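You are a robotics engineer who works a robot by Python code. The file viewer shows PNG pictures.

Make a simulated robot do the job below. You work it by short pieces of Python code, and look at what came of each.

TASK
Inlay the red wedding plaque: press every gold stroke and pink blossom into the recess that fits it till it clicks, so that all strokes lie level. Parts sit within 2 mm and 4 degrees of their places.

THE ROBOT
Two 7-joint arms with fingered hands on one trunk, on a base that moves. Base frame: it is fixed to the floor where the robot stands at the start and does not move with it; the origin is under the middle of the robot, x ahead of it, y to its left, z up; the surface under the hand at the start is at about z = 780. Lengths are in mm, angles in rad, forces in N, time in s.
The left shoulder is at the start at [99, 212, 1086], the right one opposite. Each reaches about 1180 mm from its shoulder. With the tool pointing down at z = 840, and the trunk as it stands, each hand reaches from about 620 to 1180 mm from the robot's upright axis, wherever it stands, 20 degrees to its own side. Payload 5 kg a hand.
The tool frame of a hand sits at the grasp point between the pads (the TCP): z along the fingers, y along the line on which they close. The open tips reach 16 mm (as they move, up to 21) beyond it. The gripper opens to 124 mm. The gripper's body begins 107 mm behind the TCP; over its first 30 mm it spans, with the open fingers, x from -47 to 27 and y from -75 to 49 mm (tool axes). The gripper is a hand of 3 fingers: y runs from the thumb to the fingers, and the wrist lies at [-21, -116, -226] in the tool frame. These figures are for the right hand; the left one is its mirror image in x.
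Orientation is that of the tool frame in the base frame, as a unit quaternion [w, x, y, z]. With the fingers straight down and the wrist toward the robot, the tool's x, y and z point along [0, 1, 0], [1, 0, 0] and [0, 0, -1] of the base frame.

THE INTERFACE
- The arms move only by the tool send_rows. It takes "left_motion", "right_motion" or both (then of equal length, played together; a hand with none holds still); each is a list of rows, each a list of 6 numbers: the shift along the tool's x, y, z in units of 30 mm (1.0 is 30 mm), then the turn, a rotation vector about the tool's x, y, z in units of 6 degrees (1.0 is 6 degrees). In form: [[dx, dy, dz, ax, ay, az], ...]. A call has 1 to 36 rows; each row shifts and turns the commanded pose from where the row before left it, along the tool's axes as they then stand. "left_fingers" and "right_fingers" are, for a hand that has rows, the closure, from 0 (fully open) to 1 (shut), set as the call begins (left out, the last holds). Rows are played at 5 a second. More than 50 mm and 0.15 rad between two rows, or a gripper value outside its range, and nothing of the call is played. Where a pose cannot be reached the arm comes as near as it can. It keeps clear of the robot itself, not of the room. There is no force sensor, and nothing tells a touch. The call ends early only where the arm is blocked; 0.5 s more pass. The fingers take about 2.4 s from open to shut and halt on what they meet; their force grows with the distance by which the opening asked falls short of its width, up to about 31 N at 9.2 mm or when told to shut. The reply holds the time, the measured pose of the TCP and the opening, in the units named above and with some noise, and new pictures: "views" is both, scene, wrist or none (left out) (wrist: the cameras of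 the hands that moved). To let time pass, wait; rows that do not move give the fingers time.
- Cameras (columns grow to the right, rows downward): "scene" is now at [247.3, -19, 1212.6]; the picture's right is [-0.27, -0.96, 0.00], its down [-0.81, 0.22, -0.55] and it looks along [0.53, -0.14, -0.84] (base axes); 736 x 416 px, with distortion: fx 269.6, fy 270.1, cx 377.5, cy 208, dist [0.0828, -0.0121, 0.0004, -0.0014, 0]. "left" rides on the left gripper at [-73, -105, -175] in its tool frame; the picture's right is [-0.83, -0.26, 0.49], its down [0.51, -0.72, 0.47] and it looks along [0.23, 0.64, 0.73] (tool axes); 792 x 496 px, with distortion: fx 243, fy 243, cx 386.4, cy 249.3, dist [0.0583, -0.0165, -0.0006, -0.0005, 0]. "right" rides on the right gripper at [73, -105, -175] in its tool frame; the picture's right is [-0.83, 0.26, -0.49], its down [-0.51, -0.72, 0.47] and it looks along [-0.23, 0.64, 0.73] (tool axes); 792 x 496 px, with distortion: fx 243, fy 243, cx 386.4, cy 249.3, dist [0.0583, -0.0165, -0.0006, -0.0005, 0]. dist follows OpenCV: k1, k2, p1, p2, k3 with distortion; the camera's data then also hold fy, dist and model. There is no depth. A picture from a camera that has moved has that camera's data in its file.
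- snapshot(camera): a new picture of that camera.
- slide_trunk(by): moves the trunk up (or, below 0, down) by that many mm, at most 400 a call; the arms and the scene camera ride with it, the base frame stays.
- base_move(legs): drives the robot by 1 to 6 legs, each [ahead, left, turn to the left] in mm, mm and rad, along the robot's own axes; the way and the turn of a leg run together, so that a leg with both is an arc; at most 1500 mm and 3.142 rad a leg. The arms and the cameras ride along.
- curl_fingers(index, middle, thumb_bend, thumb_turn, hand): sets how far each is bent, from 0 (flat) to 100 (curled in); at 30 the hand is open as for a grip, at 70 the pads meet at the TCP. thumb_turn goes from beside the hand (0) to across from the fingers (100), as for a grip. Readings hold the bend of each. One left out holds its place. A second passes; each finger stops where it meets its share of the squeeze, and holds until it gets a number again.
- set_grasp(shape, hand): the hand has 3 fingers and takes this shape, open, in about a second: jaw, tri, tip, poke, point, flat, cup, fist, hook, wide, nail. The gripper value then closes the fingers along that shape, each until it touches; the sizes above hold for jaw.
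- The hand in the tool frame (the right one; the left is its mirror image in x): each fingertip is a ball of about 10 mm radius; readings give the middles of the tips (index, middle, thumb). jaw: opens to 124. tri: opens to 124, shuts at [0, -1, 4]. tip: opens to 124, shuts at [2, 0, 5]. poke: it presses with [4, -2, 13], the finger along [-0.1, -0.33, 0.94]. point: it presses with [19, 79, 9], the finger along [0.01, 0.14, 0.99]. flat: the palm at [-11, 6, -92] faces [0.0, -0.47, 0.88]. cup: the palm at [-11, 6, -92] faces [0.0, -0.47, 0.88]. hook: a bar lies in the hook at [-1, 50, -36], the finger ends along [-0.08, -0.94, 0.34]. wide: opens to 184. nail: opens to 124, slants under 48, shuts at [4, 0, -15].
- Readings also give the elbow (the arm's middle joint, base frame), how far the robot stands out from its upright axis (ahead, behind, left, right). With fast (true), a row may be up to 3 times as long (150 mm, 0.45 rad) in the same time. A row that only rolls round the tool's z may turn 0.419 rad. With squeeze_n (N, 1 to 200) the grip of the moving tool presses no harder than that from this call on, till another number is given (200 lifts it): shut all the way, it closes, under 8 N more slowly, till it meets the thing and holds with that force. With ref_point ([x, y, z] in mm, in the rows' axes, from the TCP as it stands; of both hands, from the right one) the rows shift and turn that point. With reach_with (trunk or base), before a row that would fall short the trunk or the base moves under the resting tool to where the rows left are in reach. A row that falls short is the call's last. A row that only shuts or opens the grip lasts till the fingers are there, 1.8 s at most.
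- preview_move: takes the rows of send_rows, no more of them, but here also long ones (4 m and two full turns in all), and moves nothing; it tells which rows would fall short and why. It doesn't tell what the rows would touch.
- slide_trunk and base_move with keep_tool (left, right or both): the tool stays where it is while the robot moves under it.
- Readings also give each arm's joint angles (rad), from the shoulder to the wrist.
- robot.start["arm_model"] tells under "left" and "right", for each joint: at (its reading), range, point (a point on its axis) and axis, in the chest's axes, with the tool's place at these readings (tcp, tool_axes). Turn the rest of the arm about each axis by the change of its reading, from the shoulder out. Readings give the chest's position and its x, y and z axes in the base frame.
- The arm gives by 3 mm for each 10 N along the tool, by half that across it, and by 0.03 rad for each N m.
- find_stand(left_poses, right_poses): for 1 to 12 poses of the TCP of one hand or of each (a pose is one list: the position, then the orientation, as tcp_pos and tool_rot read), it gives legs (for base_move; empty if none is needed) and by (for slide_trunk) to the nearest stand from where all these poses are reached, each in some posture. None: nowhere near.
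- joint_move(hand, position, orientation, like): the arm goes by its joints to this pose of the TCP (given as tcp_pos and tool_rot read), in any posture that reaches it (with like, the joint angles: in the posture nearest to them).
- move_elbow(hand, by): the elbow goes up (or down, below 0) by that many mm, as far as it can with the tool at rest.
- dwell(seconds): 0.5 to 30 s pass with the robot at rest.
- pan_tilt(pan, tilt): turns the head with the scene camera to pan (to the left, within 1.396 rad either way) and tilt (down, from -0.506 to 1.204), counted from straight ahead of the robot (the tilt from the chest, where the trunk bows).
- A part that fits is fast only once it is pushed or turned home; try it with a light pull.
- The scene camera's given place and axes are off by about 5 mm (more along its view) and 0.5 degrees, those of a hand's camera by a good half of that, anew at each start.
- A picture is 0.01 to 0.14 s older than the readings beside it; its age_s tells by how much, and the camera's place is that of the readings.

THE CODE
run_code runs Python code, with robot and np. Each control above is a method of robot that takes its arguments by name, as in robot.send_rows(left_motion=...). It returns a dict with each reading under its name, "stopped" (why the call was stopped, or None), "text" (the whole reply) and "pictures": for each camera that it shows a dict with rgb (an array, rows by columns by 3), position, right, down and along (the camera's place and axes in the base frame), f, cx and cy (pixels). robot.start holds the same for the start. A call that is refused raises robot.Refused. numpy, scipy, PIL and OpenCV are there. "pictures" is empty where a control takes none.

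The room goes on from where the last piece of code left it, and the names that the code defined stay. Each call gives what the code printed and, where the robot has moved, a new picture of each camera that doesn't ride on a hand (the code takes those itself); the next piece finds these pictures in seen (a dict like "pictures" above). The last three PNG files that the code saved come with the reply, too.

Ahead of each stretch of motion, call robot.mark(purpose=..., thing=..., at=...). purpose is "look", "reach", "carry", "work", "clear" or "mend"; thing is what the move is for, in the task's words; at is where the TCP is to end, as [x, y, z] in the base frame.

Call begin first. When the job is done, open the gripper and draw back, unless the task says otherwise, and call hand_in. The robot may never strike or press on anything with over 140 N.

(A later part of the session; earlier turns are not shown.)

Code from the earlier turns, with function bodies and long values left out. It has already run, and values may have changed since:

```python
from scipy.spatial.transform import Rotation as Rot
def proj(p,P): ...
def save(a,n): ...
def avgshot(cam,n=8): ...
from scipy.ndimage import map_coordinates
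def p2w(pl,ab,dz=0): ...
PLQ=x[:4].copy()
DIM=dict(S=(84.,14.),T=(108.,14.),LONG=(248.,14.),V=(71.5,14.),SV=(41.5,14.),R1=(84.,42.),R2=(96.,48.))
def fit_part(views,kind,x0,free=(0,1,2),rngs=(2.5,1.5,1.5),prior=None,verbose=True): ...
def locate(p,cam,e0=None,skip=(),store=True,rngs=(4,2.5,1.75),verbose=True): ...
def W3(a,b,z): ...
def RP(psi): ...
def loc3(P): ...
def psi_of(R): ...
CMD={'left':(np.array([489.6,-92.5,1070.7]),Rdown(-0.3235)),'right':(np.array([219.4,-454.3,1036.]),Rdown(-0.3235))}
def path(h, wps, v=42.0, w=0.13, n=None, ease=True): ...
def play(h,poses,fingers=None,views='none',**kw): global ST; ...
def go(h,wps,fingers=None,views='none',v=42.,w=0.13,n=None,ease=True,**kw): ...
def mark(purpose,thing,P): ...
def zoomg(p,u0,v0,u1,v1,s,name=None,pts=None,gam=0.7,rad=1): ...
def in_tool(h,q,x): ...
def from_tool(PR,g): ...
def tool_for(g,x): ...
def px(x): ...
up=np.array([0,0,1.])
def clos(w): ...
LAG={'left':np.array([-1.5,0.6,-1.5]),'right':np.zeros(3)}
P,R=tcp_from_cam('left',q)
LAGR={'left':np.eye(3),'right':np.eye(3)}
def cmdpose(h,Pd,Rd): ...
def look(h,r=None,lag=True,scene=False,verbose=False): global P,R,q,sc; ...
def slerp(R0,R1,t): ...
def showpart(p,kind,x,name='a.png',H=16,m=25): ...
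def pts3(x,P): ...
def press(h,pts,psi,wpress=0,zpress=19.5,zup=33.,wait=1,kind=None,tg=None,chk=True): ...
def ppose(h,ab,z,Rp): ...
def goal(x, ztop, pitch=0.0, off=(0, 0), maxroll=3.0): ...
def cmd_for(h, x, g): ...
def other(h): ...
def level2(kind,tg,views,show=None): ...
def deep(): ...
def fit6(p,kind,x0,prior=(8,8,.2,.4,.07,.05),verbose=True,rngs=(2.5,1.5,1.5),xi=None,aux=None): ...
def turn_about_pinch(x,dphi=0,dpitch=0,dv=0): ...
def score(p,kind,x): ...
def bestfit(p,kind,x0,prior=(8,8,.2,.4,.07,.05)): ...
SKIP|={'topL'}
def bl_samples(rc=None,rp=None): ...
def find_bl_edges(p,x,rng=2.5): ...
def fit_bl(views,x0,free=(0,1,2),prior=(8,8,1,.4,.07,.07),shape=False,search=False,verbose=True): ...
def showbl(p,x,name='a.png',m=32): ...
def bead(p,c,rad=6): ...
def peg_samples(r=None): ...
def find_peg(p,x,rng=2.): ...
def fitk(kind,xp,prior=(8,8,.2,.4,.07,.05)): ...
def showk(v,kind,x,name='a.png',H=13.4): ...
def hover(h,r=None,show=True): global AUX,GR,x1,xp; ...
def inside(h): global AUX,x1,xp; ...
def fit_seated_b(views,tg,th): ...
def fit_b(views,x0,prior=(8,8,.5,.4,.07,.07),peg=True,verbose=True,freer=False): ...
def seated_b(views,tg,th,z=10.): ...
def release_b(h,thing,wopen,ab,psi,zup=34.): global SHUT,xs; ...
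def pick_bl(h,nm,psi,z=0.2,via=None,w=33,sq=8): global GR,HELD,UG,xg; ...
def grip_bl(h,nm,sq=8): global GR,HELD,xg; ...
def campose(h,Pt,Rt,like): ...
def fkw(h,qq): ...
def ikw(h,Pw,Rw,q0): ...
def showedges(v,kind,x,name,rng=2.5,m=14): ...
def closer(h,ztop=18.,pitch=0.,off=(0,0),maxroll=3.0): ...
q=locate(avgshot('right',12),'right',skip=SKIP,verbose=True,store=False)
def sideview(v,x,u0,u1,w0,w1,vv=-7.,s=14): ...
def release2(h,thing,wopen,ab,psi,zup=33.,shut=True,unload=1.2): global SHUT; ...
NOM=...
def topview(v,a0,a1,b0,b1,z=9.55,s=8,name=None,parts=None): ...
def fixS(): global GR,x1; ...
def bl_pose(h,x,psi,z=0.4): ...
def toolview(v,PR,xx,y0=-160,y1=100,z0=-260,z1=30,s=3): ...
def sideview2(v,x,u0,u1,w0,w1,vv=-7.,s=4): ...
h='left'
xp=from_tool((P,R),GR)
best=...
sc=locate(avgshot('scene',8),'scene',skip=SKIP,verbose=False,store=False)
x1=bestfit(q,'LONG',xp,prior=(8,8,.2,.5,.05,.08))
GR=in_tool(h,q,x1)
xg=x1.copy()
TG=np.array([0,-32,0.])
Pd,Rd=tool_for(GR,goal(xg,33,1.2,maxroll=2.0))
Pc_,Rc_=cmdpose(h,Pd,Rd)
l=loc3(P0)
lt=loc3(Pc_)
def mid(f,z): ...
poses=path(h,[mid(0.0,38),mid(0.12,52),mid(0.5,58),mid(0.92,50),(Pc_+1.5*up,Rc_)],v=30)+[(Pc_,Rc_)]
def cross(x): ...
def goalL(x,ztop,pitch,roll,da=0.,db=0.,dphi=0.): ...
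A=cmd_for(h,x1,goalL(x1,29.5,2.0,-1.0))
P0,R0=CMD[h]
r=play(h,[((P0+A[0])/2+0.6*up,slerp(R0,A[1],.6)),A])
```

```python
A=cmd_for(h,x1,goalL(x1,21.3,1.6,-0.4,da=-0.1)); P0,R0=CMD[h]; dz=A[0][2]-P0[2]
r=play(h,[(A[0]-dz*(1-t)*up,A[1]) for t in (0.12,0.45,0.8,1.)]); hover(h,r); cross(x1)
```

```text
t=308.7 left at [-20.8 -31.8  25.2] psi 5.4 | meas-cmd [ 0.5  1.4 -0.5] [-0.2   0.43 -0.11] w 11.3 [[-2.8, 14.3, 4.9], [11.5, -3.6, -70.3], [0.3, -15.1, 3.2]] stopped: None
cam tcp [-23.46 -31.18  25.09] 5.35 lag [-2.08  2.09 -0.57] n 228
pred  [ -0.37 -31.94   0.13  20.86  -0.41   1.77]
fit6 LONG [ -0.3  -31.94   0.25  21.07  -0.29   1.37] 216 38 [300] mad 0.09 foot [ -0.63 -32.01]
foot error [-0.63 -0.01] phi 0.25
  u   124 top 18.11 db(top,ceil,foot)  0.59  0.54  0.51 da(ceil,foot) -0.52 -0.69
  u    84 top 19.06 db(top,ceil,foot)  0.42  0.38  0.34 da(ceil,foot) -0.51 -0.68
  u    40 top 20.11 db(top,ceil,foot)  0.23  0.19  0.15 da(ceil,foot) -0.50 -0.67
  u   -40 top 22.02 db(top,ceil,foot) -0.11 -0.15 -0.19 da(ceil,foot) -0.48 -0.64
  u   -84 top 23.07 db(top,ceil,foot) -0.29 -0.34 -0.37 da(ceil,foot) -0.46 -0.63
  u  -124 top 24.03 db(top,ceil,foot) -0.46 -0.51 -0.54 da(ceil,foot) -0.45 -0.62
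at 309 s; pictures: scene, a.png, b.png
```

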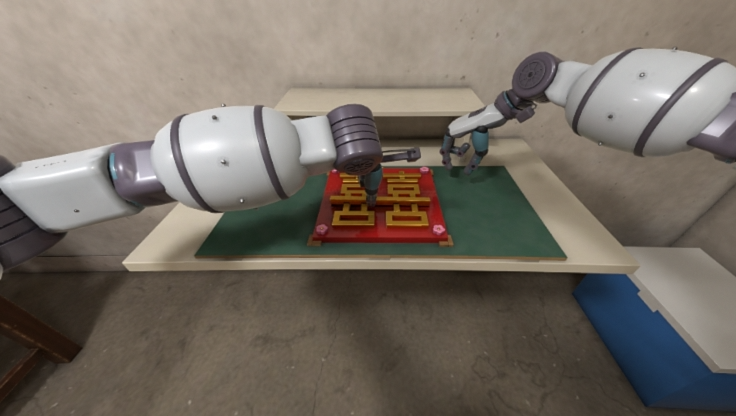

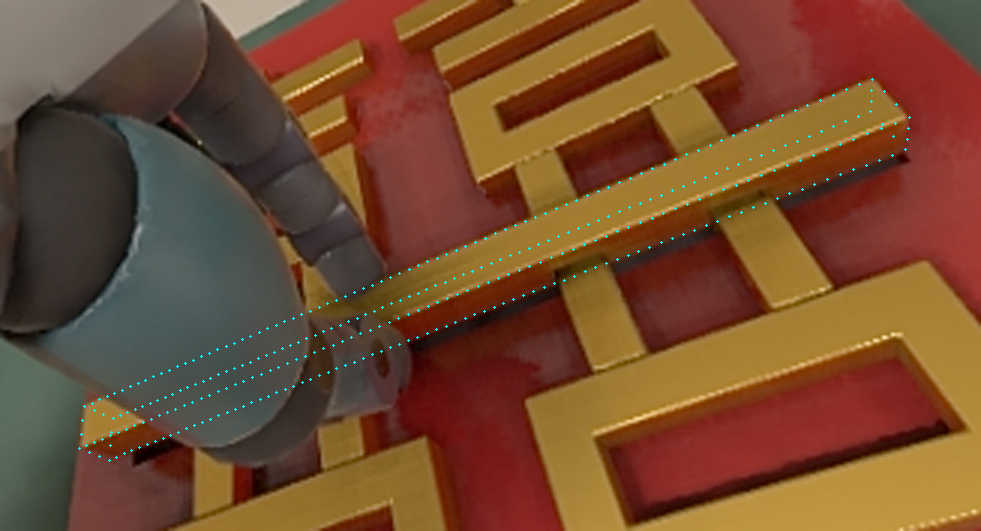

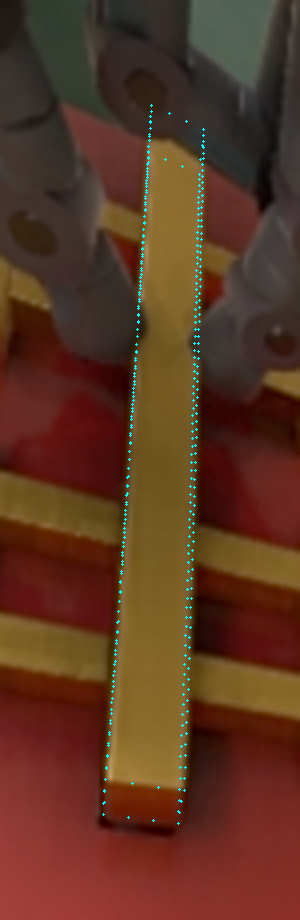

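```python
A=cmd_for(h,x1,goalL(x1,18.2,1.4,-0.3,da=-0.1,db=-0.03,dphi=-0.02)); P0,R0=CMD[h]; dz=A[0][2]-P0[2]
r=play(h,[(A[0]-dz*(1-t)*up,A[1]) for t in (0.1,0.5,1.)]); inside(h); cross(x1)
```

```text
t=309.6 left at [-21.3 -31.5  21.7] psi 4.8 | meas-cmd [-0.4  1.8 -1.1] [-0.2  0.4  0.2] w 11.3 [[-2.8, 14.3, 4.9], [11.5, -3.6, -70.3], [0.3, -15.1, 3.2]] stopped: None
cam tcp [-22.86 -30.97  22.2 ] 4.85 lag [-2.03  2.24 -0.61] n 225
pred  [  0.29 -31.93  -0.25  18.15  -0.3    1.41]
fit6 LONG [  0.24 -32.    -0.28  18.2    0.72   1.49] 216 25 [294] mad 0.08 foot [ -0.13 -31.82]
  u   124 top 14.97 db(top,ceil,foot) -0.58 -0.48 -0.39 da(ceil,foot) -0.01 -0.19
  u    84 top 16.01 db(top,ceil,foot) -0.39 -0.29 -0.20 da(ceil,foot)  0.00 -0.18
  u    40 top 17.16 db(top,ceil,foot) -0.19 -0.09  0.00 da(ceil,foot)  0.02 -0.17
  u   -40 top 19.24 db(top,ceil,foot)  0.19  0.29  0.38 da(ceil,foot)  0.04 -0.14
  u   -84 top 20.38 db(top,ceil,foot)  0.39  0.50  0.59 da(ceil,foot)  0.06 -0.12
  u  -124 top 21.42 db(top,ceil,foot)  0.58  0.68  0.77 da(ceil,foot)  0.07 -0.11
at 310 s; pictures: scene, a.png, b.png
```

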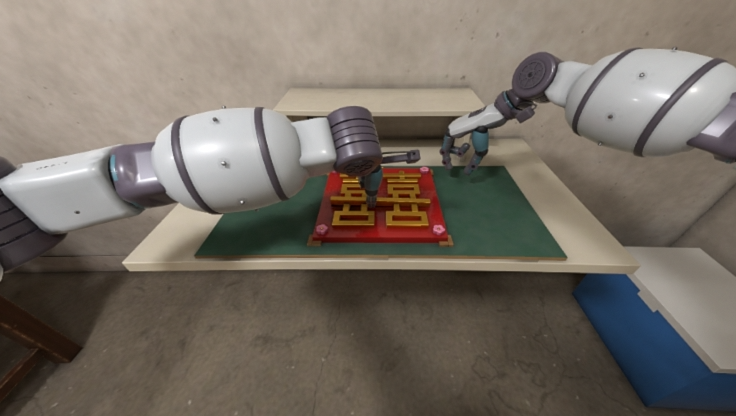

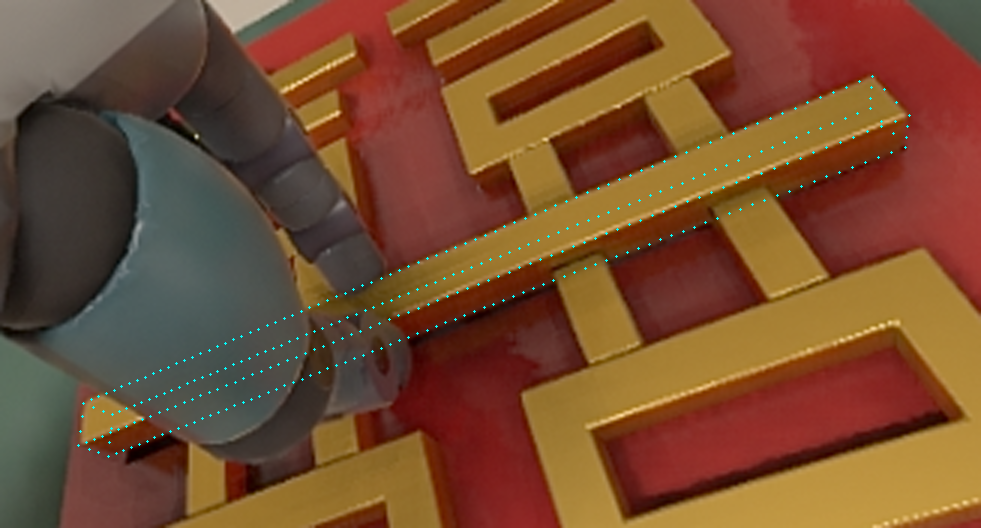

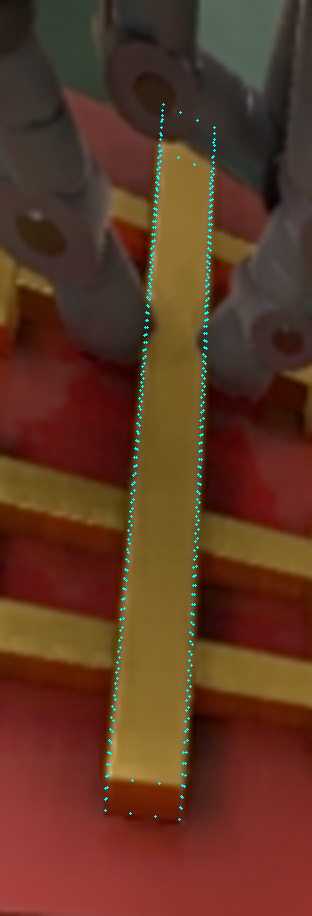

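```python
A=cmd_for(h,x1,goalL(x1,13.4,1.1,0.5,da=-0.1,db=-0.08,dphi=-0.02)); P0,R0=CMD[h]; dz=A[0][2]-P0[2]
r=play(h,[(A[0]-dz*(1-t)*up,A[1]) for t in (0.08,0.35,0.7,1.)]); inside(h); cross(x1)
```

```text
t=310.7 left at [-21.5 -32.5  16.3] psi 5.0 | meas-cmd [-0.5  1.  -1.6] [-0.34  0.25  0.31] w 11.2 [[-2.8, 14.3, 4.9], [11.5, -3.6, -70.3], [0.3, -15.1, 3.2]] stopped: None
cam tcp [-22.84 -31.26  17.77] 4.88 lag [-1.9   2.2  -0.08] n 227
pred  [  0.35 -32.22  -0.25  13.92  -0.29   0.93]
fit6 LONG [  0.31 -32.19  -0.13  13.76   2.32   1.52] 208 2 [288] mad 0.08 foot [ -0.06 -31.62]
  u   124 top 10.47 db(top,ceil,foot) -0.41 -0.08  0.20 da(ceil,foot)  0.05 -0.13
  u    84 top 11.53 db(top,ceil,foot) -0.33 -0.01  0.27 da(ceil,foot)  0.07 -0.12
  u    40 top 12.70 db(top,ceil,foot) -0.26  0.07  0.35 da(ceil,foot)  0.08 -0.10
  u   -40 top 14.82 db(top,ceil,foot) -0.11  0.21  0.49 da(ceil,foot)  0.11 -0.07
  u   -84 top 15.99 db(top,ceil,foot) -0.04  0.29  0.57 da(ceil,foot)  0.13 -0.06
  u  -124 top 17.06 db(top,ceil,foot)  0.03  0.36  0.64 da(ceil,foot)  0.14 -0.04
at 311 s; pictures: scene, a.png, b.png
```

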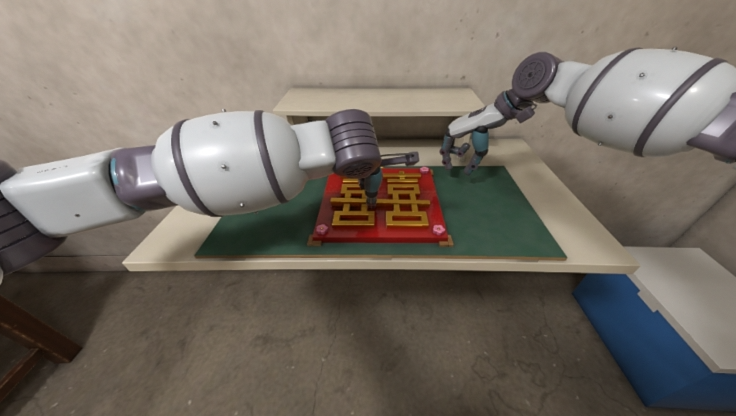

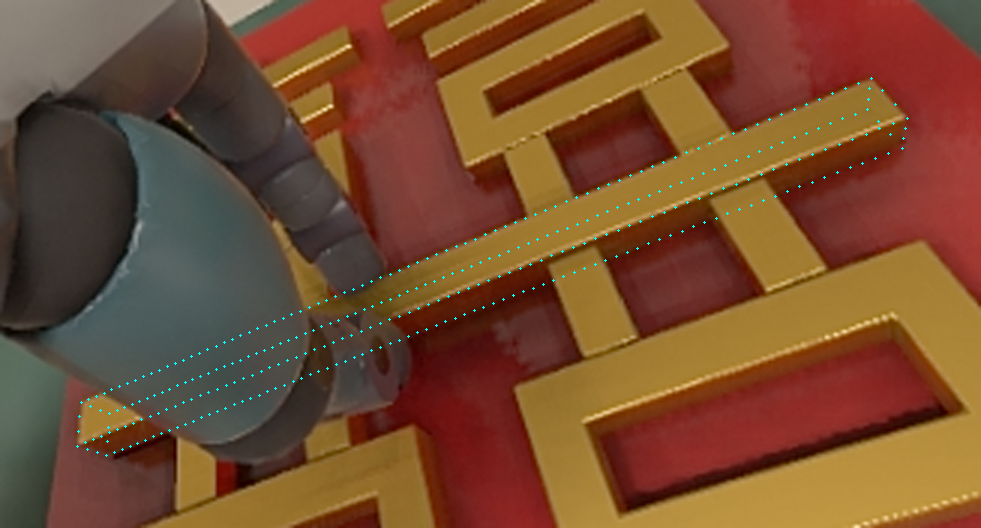

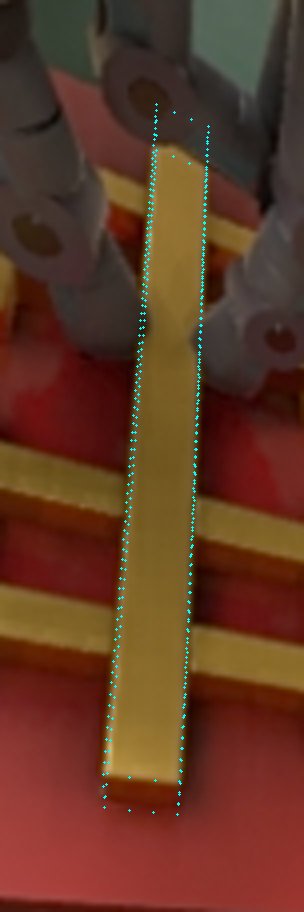

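```python
LAG[h]=np.array([-1.8,1.7,-0.4]); LAGR[h]=Rot.from_rotvec(np.radians([0,0.3,0])).as_matrix()
SHUT=True
P0,R0=CMD[h]; mark('work','gold stroke (long bar)',W3(-3,-32,24)); A=ppose(h,(0,-32),33,RP(2))
r=play(h,[(P0,R0),(P0+0.3*up,R0),(P0+2.5*up,R0),(P0+13*up,R0),A],fingers=clos(19))
look(h,r); o=other(h); xl=level2('LONG',TG,[q,o]); showpart(q,'LONG',xl,H=xl[3]); showpart(o,'LONG',xl,'b.png',H=xl[3])
```

```text
t=313.4 left at [ -0.4 -31.9  33.1] psi 1.8 | meas-cmd [ 0.8  1.9 -0.3] [0.09 0.37 0.15] w 18.5 [[-1.3, 19.2, 4.5], [12.8, -5.4, -57.3], [0.7, -20.4, 3.4]] stopped: None
cam tcp [ -0.73 -30.61  32.42] 1.81 lag [ 0.46  3.19 -0.98] n 222
LONG [  0.02 -31.74  -0.03  10.84   0.     0.04] [211, 263] mad 0.08 bias [ 0.04 -0.17]
   ends [10.93 10.75]
at 313 s; pictures: scene, a.png, b.png
```

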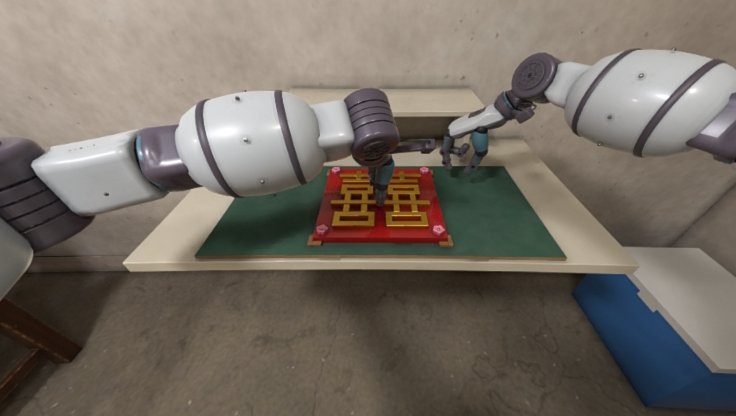

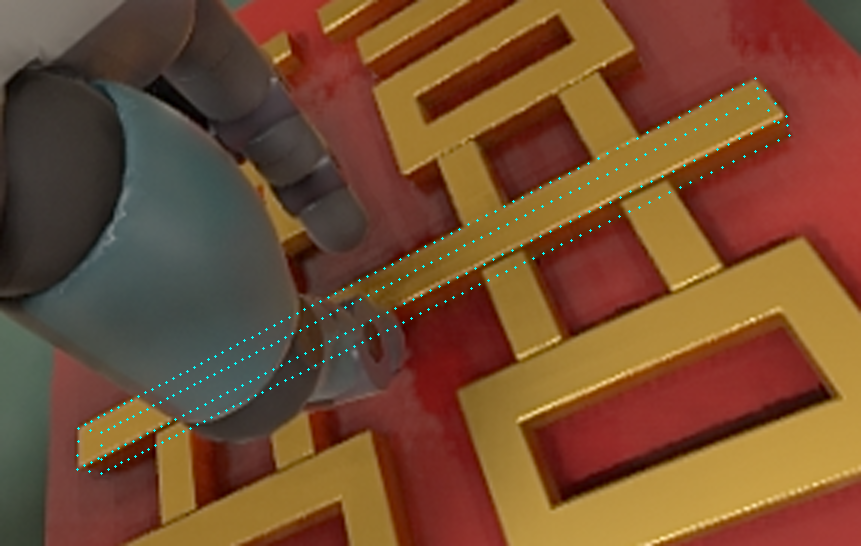

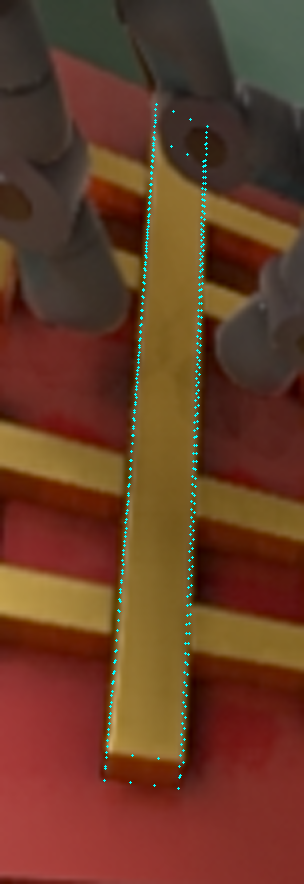

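```python
LAG[h]=np.array([-0.7,3.0,-0.8])
press(h,[(0,-32)],2,wpress=0,wait=2,zpress=16.5,chk=False)
look(h,None,lag=False); o=other(h); xl=level2('LONG',TG,[q,o])
fit_part([q,o],'LONG',[0,-32,0,9.6],free=(3,5))
save(np.vstack([topview(o,-135,135,-60,-5,s=4),topview(q,-135,135,-60,-5,s=4)]),'a.png')
```

```text
t=315.1 left at [ -2.3 -31.4  23.3] psi 1.9 | meas-cmd [-0.   3.7  6. ] [-0.32  0.18  0.28] w 0.2 [[-4.1, 8.0, 4.2], [13.0, -3.6, -62.9], [0.2, -5.5, 2.8]] stopped: None
cam tcp [ -3.7  -30.85  23.85] 1.94 lag [-1.41  4.26  6.55] n 224
LONG [ -0.12 -32.08  -0.08   9.8    0.     0.02] [233, 146] mad 0.08 bias [-0.   -0.46]
   ends [9.84 9.76]
LONG [  0.   -32.     0.     9.66   0.     0.14] [233, 148] mad 0.1 bias [-0.01 -0.43]
at 315 s; pictures: scene, a.png
```

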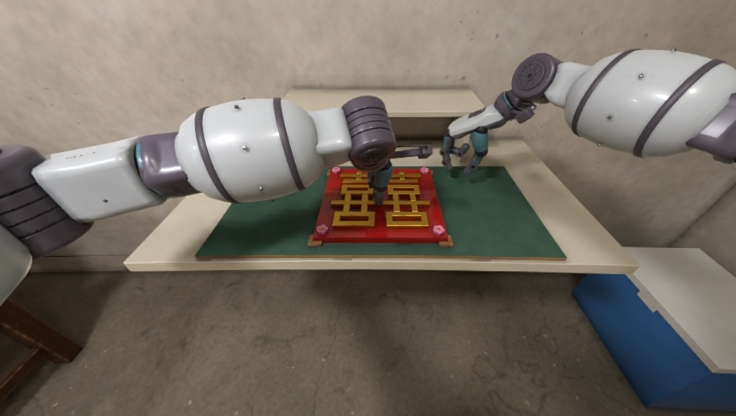

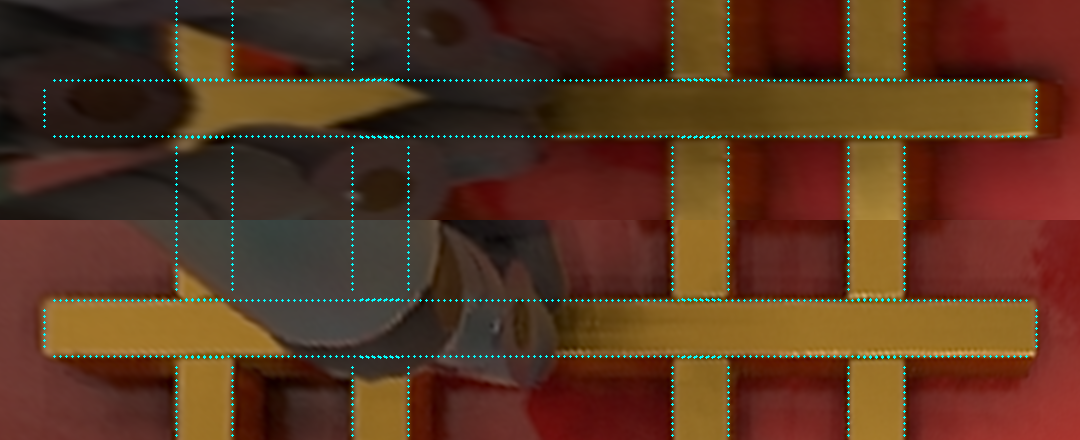

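```python
h='left'; mark('clear','gold stroke (long bar)',W3(-270,-60,95))
r=go(h,[(W3(-3,-34,42),RP(1)),(W3(-60,-42,70),RP(-6)),(W3(-270,-60,95),RP(-32))],fingers=0.0)
SKIP.add('long')
q=locate(avgshot('left',12),'left',skip=SKIP,store=False); o=locate(avgshot('right',12),'right',skip=SKIP,store=False); sc=locate(avgshot('scene',16),'scene',skip=SKIP,store=False)
def survey(views):
    for nm,(k,a,b,ph) in NOM.items():
        x,E=fit_part(views,k,[a,b,np.radians(ph),9.8],free=(0,1,2,3,5) if k[0]!='R' else range(6),prior=[1,1,.03,8,.1,.1],rngs=(2,1.5,1.5),verbose=False); L=DIM[k][0]/2
        print(f"{nm:5s} da {x[0]-a:5.2f} db {x[1]-b:5.2f} dphi {np.degrees(x[2])-ph:5.2f} top {x[3]:5.2f} ends {x[3]+L*np.sin(x[5]):5.2f} {x[3]-L*np.sin(x[5]):5.2f}",[len(e[0]) for e in E])
    for tgb,th in (((131,126),25),((131,-126),56),((-131,126),-20),((-131,-126),10)): fit_b(views,[tgb[0],tgb[1],np.radians(th),9.3,0,0],prior=(.5,.5,.5,8,.02,.02),peg=False)
survey([q,o])
topview(q,-155,155,-150,150,s=3.2,name='a.png'); topview(o,-155,155,-150,150,s=3.2,name='b.png'); save(np.clip(q['rgb'],0,255).astype(np.uint8),'c.png')
```

```text
t=317.6 left at [-268.5  -57.2   95.1] psi -32.2 | meas-cmd [1.5 2.8 0.1] [-0.22  0.28  0.16] w 118.9 [[0.8, 71.4, 2.9], [13.2, -4.3, -56.9], [0.1, -72.6, 2.3]] stopped: None
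left n 294 mad 0.081 e [ 4.73  2.78 -0.65] [-0.21  0.46 -0.08]
right n 230 mad 0.083 e [ 0.53 -1.37  1.05] [-0.    0.04  0.17]
scene n 211 mad 0.071 e [-2.09  3.17 -7.3 ] [ 0.31 -0.35 -0.28]
R2a   da -0.08 db -0.18 dphi  0.15 top  9.61 ends  9.73  9.49 [278, 287]
R2b   da -0.16 db -0.16 dphi  0.11 top  9.69 ends  9.59  9.79 [277, 279]
R1a   da -0.12 db -0.56 dphi  0.27 top  9.64 ends  9.73  9.55 [233, 239]
R1b   da -0.28 db -0.39 dphi  0.11 top  9.63 ends  9.61  9.64 [217, 240]
SV2   da -0.22 db  0.39 dphi  1.17 top  9.59 ends  9.73  9.45 [41, 39]
SV1   da -0.25 db -0.27 dphi -1.04 top  9.66 ends  9.57  9.74 [27, 50]
T1    da -0.25 db -0.66 dphi  0.03 top  9.51 ends  9.37  9.65 [145, 145]
T2    da -0.30 db -0.84 dphi  0.10 top  9.91 ends  9.74 10.09 [127, 147]
S1    da  0.03 db -0.89 dphi  0.09 top  9.80 ends  9.63  9.96 [116, 110]
S2    da -0.11 db -0.83 dphi -0.19 top 10.03 ends  9.87 10.19 [106, 112]
V3    da -0.02 db -0.66 dphi  0.54 top  9.43 ends  9.43  9.43 [80, 84]
V2    da -0.11 db -0.72 dphi  0.28 top  9.47 ends  9.41  9.52 [77, 85]
V1    da -0.30 db -0.55 dphi  0.27 top  9.38 ends  9.40  9.36 [70, 85]
V4    da -0.25 db -0.10 dphi  0.05 top  9.43 ends  9.46  9.41 [70, 81]
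LONG  da  0.02 db -0.45 dphi  0.04 top 10.08 ends  9.96 10.20 [289, 335]
blossom [130.59 125.84  24.6    8.86   0.39  -0.18] edges [35, 27] peg [0, 0] 9.0 bead [True, True] mad 0.1 foot [130.59 125.95]
blossom [ 130.82 -125.87   55.84    8.89    0.16   -0.27] edges [42, 17] peg [0, 0] 9.0 bead [False, False] mad 0.14 foot [ 130.83 -125.8 ]
blossom [-131.23  125.27  -21.37    8.93    0.07    0.18] edges [42, 28] peg [0, 0] 9.0 bead [True, True] mad 0.08 foot [-131.26  125.3 ]
blossom [-131.   -126.      9.68    8.78    0.18    0.54] edges [45, 35] peg [0, 0] 9.0 bead [True, False] mad 0.11 foot [-131.13 -125.98]
at 318 s; pictures: scene, a.png, b.png, c.png
```

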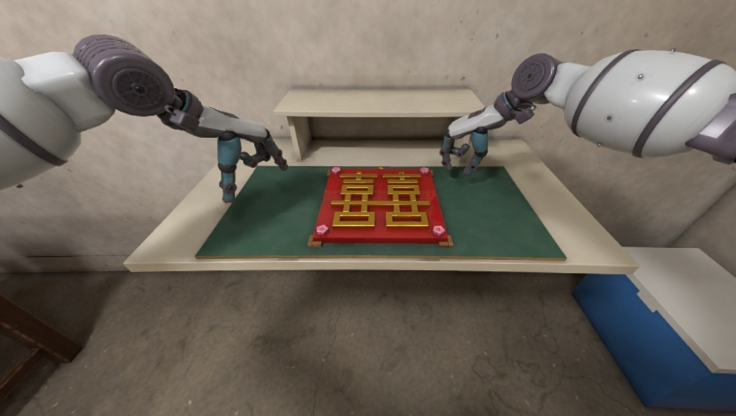

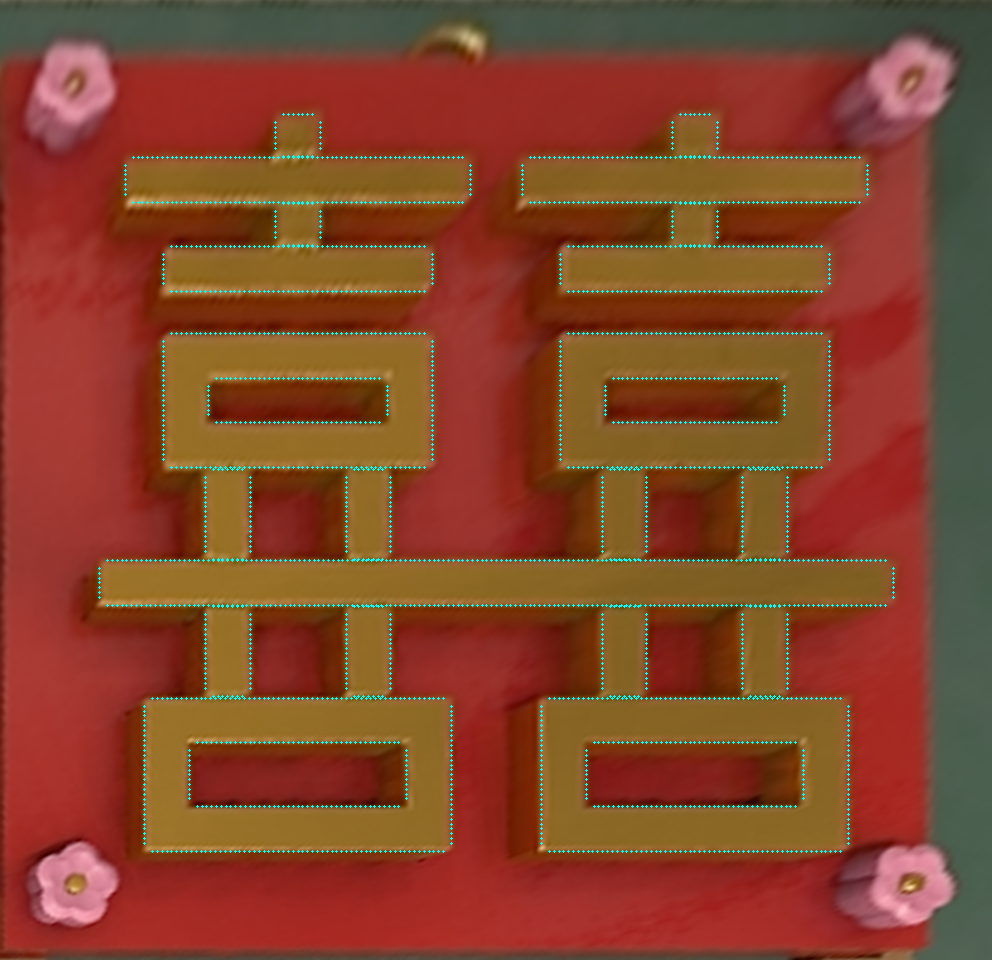

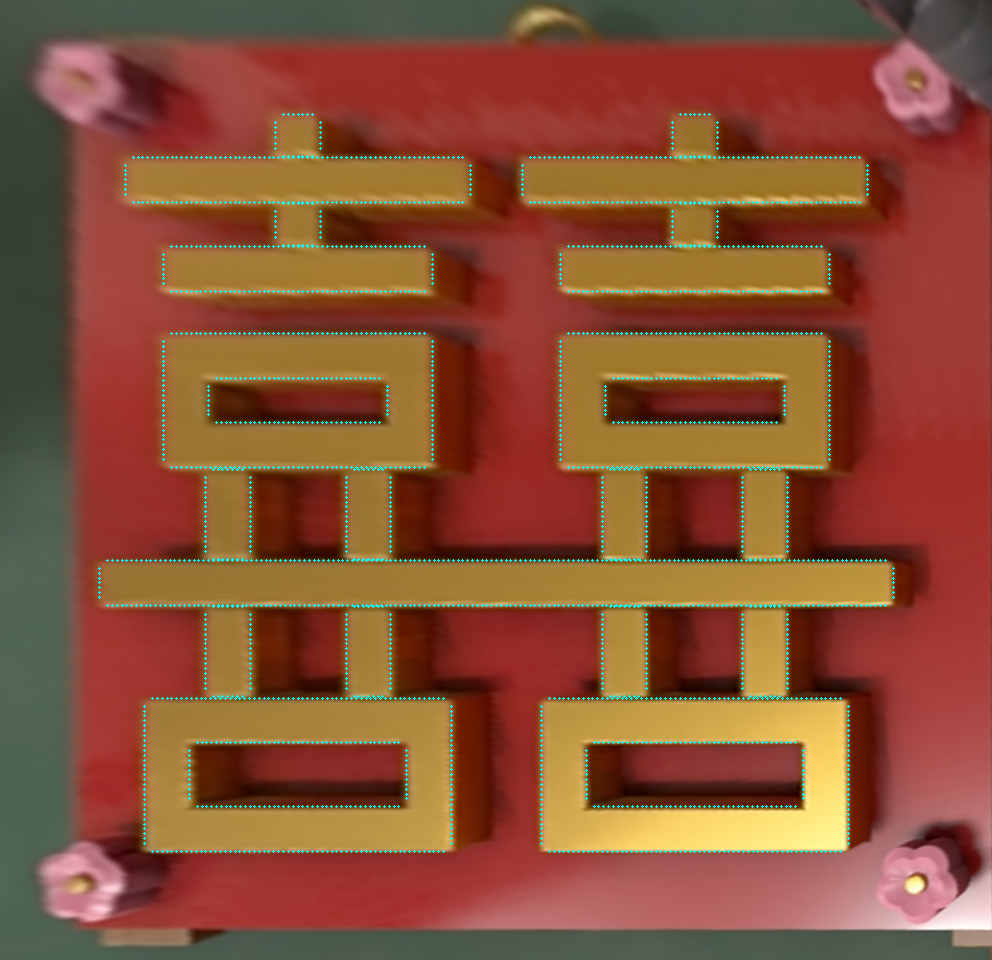

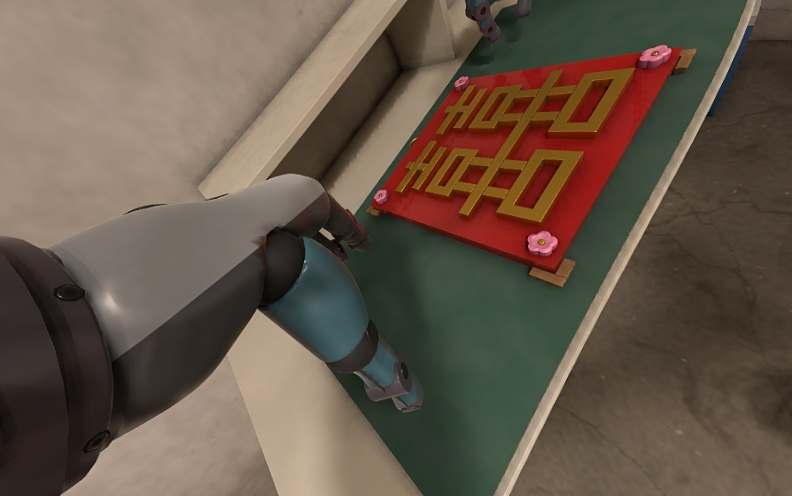

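```python
def endpos(v,a,b,sg,z=9.55):
    aa=np.arange(a-6,a+6,0.1); prof=np.zeros(len(aa))
    for bb in np.linspace(b-3.5,b+3.5,8):
        uv=proj(v,p2w(PLQ,np.c_[aa,np.full(len(aa),bb)],z)); prof+=map_coordinates(v['rgb'][...,1].astype(np.float32),[uv[:,1],uv[:,0]],order=1)/8
    if sg<0: aa=aa[::-1]; prof=prof[::-1]
    hi=prof[:25].mean(); lo=prof[-18:].mean(); k=np.where(prof>(hi+lo)/2)[0].max()
    return aa[k]-a
for nm,(a0,a1,b) in dict(R2a=(-110,-14,-92),R2b=(14,110,-92),R1a=(-104,-20,25),R1b=(20,104,25),S1=(-104,-20,66),S2=(20,104,66),T1=(-116,-8,94),T2=(8,116,94),LONG=(-124,124,-32)).items():
    out=[]
    for a,sg in ((a0,-1),(a1,1)):
        dl,dr=endpos(q,a,b,sg),endpos(o,a,b,sg); cl,cr=loc3(q['position']),loc3(o['position'])
        sl=(a-cl[0])/(cl[2]-9.55); sr=(a-cr[0])/(cr[2]-9.55); dz=(dl-dr)/(sl-sr); out.append((round(9.55+dz,2),round(dl-sl*dz,2)))
    print(nm,'(height, shift along a) left end',out[0],'right end',out[1])
save(np.vstack([topview(q,-135,135,-50,-14,s=4),topview(o,-135,135,-50,-14,s=4),topview(sc,-135,135,-50,-14,s=4),topview(sc,-135,135,40,120,s=4)]),'a.png')
```

```text
R2a (height, shift along a) left end (np.float64(9.55), np.float64(-0.1)) right end (np.float64(9.29), np.float64(-0.05))
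R2b (height, shift along a) left end (np.float64(9.2), np.float64(-0.32)) right end (np.float64(9.69), np.float64(-0.4))
R1a (height, shift along a) left end (np.float64(9.72), np.float64(-0.2)) right end (np.float64(9.46), np.float64(-0.12))
R1b (height, shift along a) left end (np.float64(9.59), np.float64(-0.35)) right end (np.float64(9.46), np.float64(-0.37))
S1 (height, shift along a) left end (np.float64(9.63), np.float64(0.05)) right end (np.float64(9.64), np.float64(-0.18))
S2 (height, shift along a) left end (np.float64(9.55), np.float64(-0.3)) right end (np.float64(9.69), np.float64(-0.29))
T1 (height, shift along a) left end (np.float64(9.59), np.float64(-0.32)) right end (np.float64(9.59), np.float64(-0.14))
T2 (height, shift along a) left end (np.float64(9.64), np.float64(-0.69)) right end (np.float64(9.5), np.float64(-0.53))
LONG (height, shift along a) left end (np.float64(9.51), np.float64(0.02)) right end (np.float64(9.6), np.float64(-0.27))
at 318 s; pictures: a.png
```

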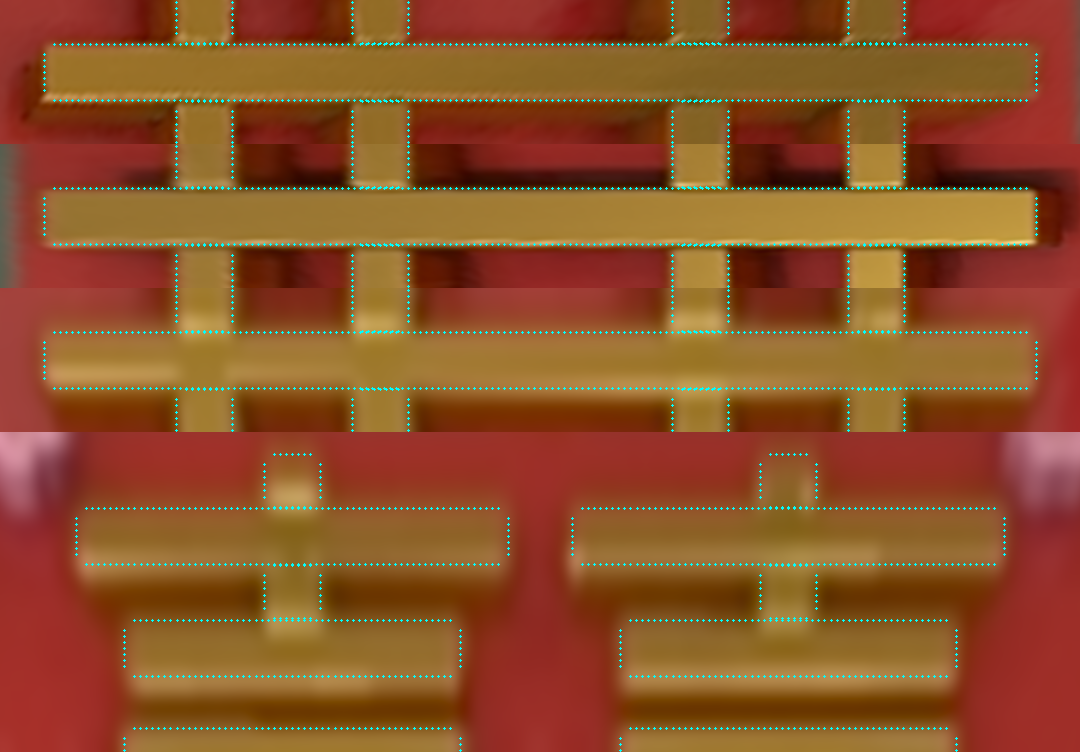

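```python
h='right'; mark('clear','plaque',W3(290,-40,100))
r=go(h,[(W3(232,60,62),RP(55)),(W3(290,-40,100),RP(35))],fingers=0.0,n=7)
print(r['left_width'],r['right_width'])
q=locate(avgshot('left',8),'left',skip=SKIP,store=False); o=locate(avgshot('right',8),'right',skip=SKIP,store=False)
survey([q,o]); save(np.clip(o['rgb'],0,255).astype(np.uint8),'a.png')
sc=avgshot('scene',8); zoomg(sc,180,120,580,290,3,'b.png',gam=0.9)
```

```text
t=319.6 right at [291.5 -40.4  99.8] psi 34.9 | meas-cmd [ 1.5 -0.4 -0.2] [-0.14 -0.18  0.06] w 118.6 [[1.0, 70.9, 2.7], [-12.6, -4.0, -56.5], [0.1, -71.6, 1.9]] stopped: None
118.9 118.6
left n 293 mad 0.084 e [3.91 1.78 1.22] [-0.15  0.56 -0.13]
right n 290 mad 0.082 e [-0.44 -0.35  2.24] [-0.01 -0.03  0.09]
R2a   da -0.04 db  0.08 dphi  0.14 top  9.37 ends  9.42  9.32 [281, 271]
R2b   da -0.22 db  0.07 dphi  0.03 top  9.45 ends  9.36  9.54 [272, 274]
R1a   da -0.05 db -0.32 dphi  0.24 top  9.46 ends  9.48  9.44 [232, 236]
R1b   da -0.14 db -0.25 dphi  0.04 top  9.56 ends  9.58  9.54 [223, 238]
SV2   da -0.12 db -0.53 dphi  0.94 top  9.54 ends  9.33  9.74 [45, 42]
SV1   da -0.13 db -0.16 dphi -0.97 top  9.65 ends  9.57  9.72 [28, 49]
T1    da  0.07 db -0.53 dphi  0.11 top  9.38 ends  9.39  9.37 [142, 141]
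T2    da -0.14 db -0.66 dphi -0.22 top  9.59 ends  9.35  9.83 [126, 150]
S1    da  0.14 db -0.45 dphi  0.24 top  9.44 ends  9.46  9.42 [116, 116]
S2    da -0.13 db -0.59 dphi -0.38 top  9.76 ends  9.62  9.90 [106, 120]
V3    da -0.03 db  0.31 dphi  0.53 top  9.40 ends  9.35  9.46 [84, 75]
V2    da -0.10 db  0.30 dphi  0.24 top  9.45 ends  9.41  9.49 [75, 80]
V1    da -0.14 db  1.34 dphi  0.09 top  9.50 ends  9.48  9.52 [70, 89]
V4    da -0.15 db  1.25 dphi -0.03 top  9.52 ends  9.43  9.60 [72, 92]
LONG  da  0.14 db -0.42 dphi -0.10 top  9.98 ends  9.60 10.35 [300, 300]
blossom [130.65 125.7   24.27   8.96   0.26  -0.35] edges [36, 35] peg [0, 0] 9.0 bead [True, True] mad 0.09 foot [130.7  125.79]
blossom [ 130.9  -125.77   57.19    8.86    0.05   -0.16] edges [42, 45] peg [0, 0] 9.0 bead [False, False] mad 0.11 foot [ 130.91 -125.73]
blossom [-131.09  125.75  -20.47    8.68   -0.02    0.27] edges [41, 35] peg [0, 0] 9.0 bead [True, True] mad 0.08 foot [-131.15  125.77]
blossom [-131.01 -125.83   10.02    8.67    0.02    0.75] edges [45, 42] peg [0, 0] 9.0 bead [True, False] mad 0.12 foot [-131.19 -125.86]
at 320 s; pictures: scene, a.png, b.png
```

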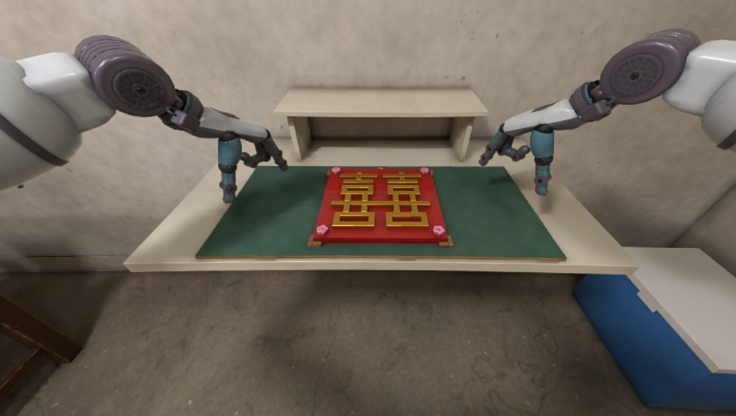

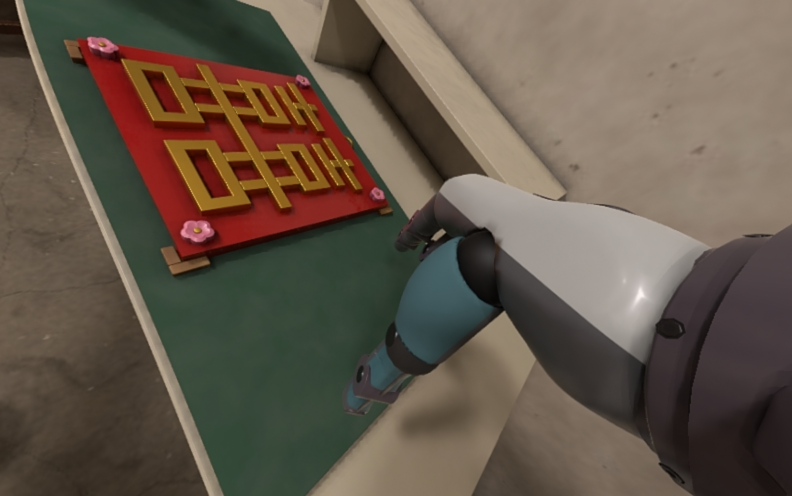

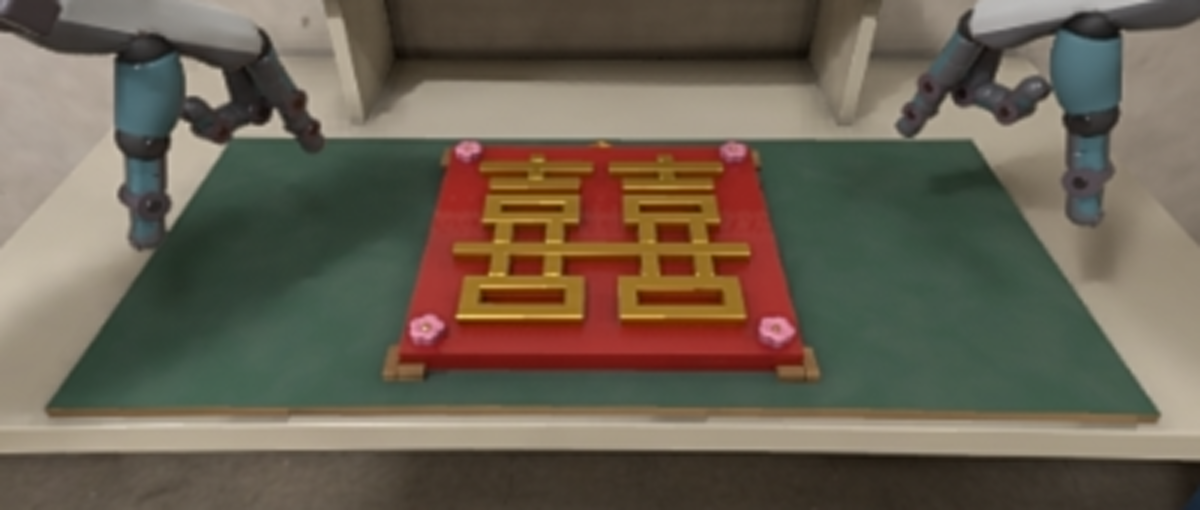

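```python
q=locate(avgshot('left',16),'left',skip=SKIP,store=False,verbose=False); o=locate(avgshot('right',16),'right',skip=SKIP,store=False,verbose=False)
cl,cr=loc3(q['position']),loc3(o['position'])
def endh(a,b,sg):
    dl,dr=endpos(q,a,b,sg),endpos(o,a,b,sg); sl=(a-cl[0])/(cl[2]-9.55); sr=(a-cr[0])/(cr[2]-9.55); dz=(dl-dr)/(sl-sr); return float(round(9.55+dz,2))
for nm,(a0,a1,b) in dict(R2a=(-110,-14,-92),R2b=(14,110,-92),R1a=(-104,-20,25),R1b=(20,104,25),S1=(-104,-20,66),S2=(20,104,66),T1=(-116,-8,94),T2=(8,116,94),LONG=(-124,124,-32),V3=(-91,-77,-53),V2=(-47,-33,-53),V1=(33,47,-53),V4=(77,91,-53),V3f=(-91,-77,-10),V2f=(-47,-33,-10),V1f=(33,47,-10),V4f=(77,91,-10),SV2=(-69,-55,108),SV1=(55,69,108)).items():
    print(nm,endh(a0,b,-1),endh(a1,b,1))
save(np.vstack([topview(o,20,135,-55,-9,s=8),topview(q,20,135,-55,-9,s=8)]),'a.png')
```

```text
R2a 9.6 9.46
R2b 9.41 9.64
R1a 9.5 9.46
R1b 9.74 9.46
S1 9.6 9.36
S2 9.55 9.69
T1 9.55 9.36
T2 9.46 9.5
LONG 9.5 9.74
V3 9.5 9.36
V2 9.5 9.46
V1 9.6 9.46
V4 9.27 9.6
V3f 9.46 9.41
V2f 9.69 9.31
V1f 9.5 9.5
V4f 9.46 9.6
SV2 9.64 9.5
SV1 9.83 9.64
at 320 s; pictures: a.png
```

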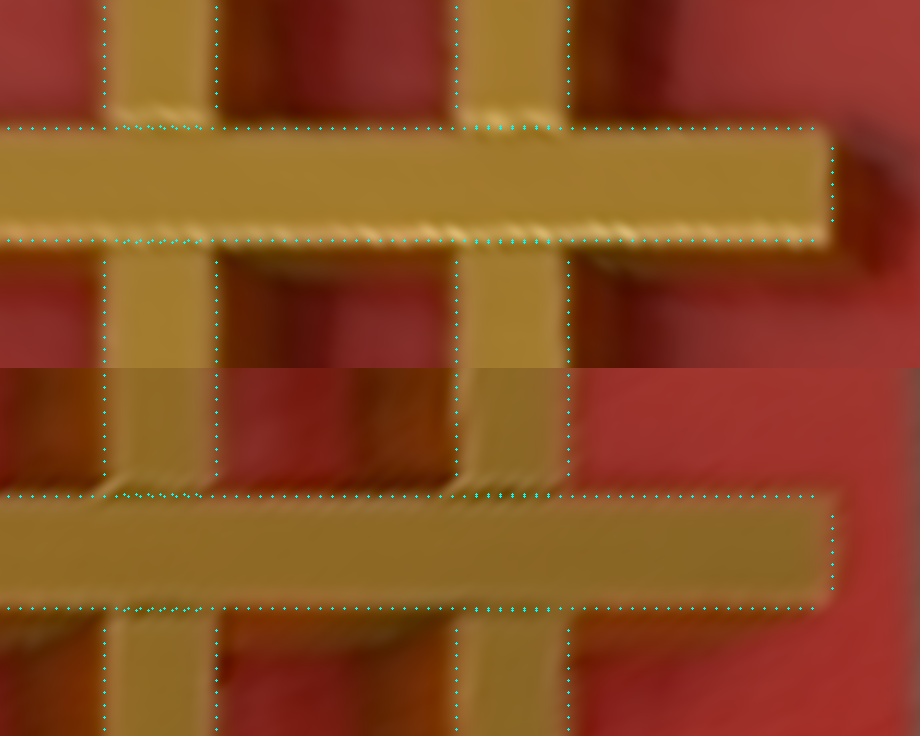

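Request:
hand_in()

```text
Handed in.
```

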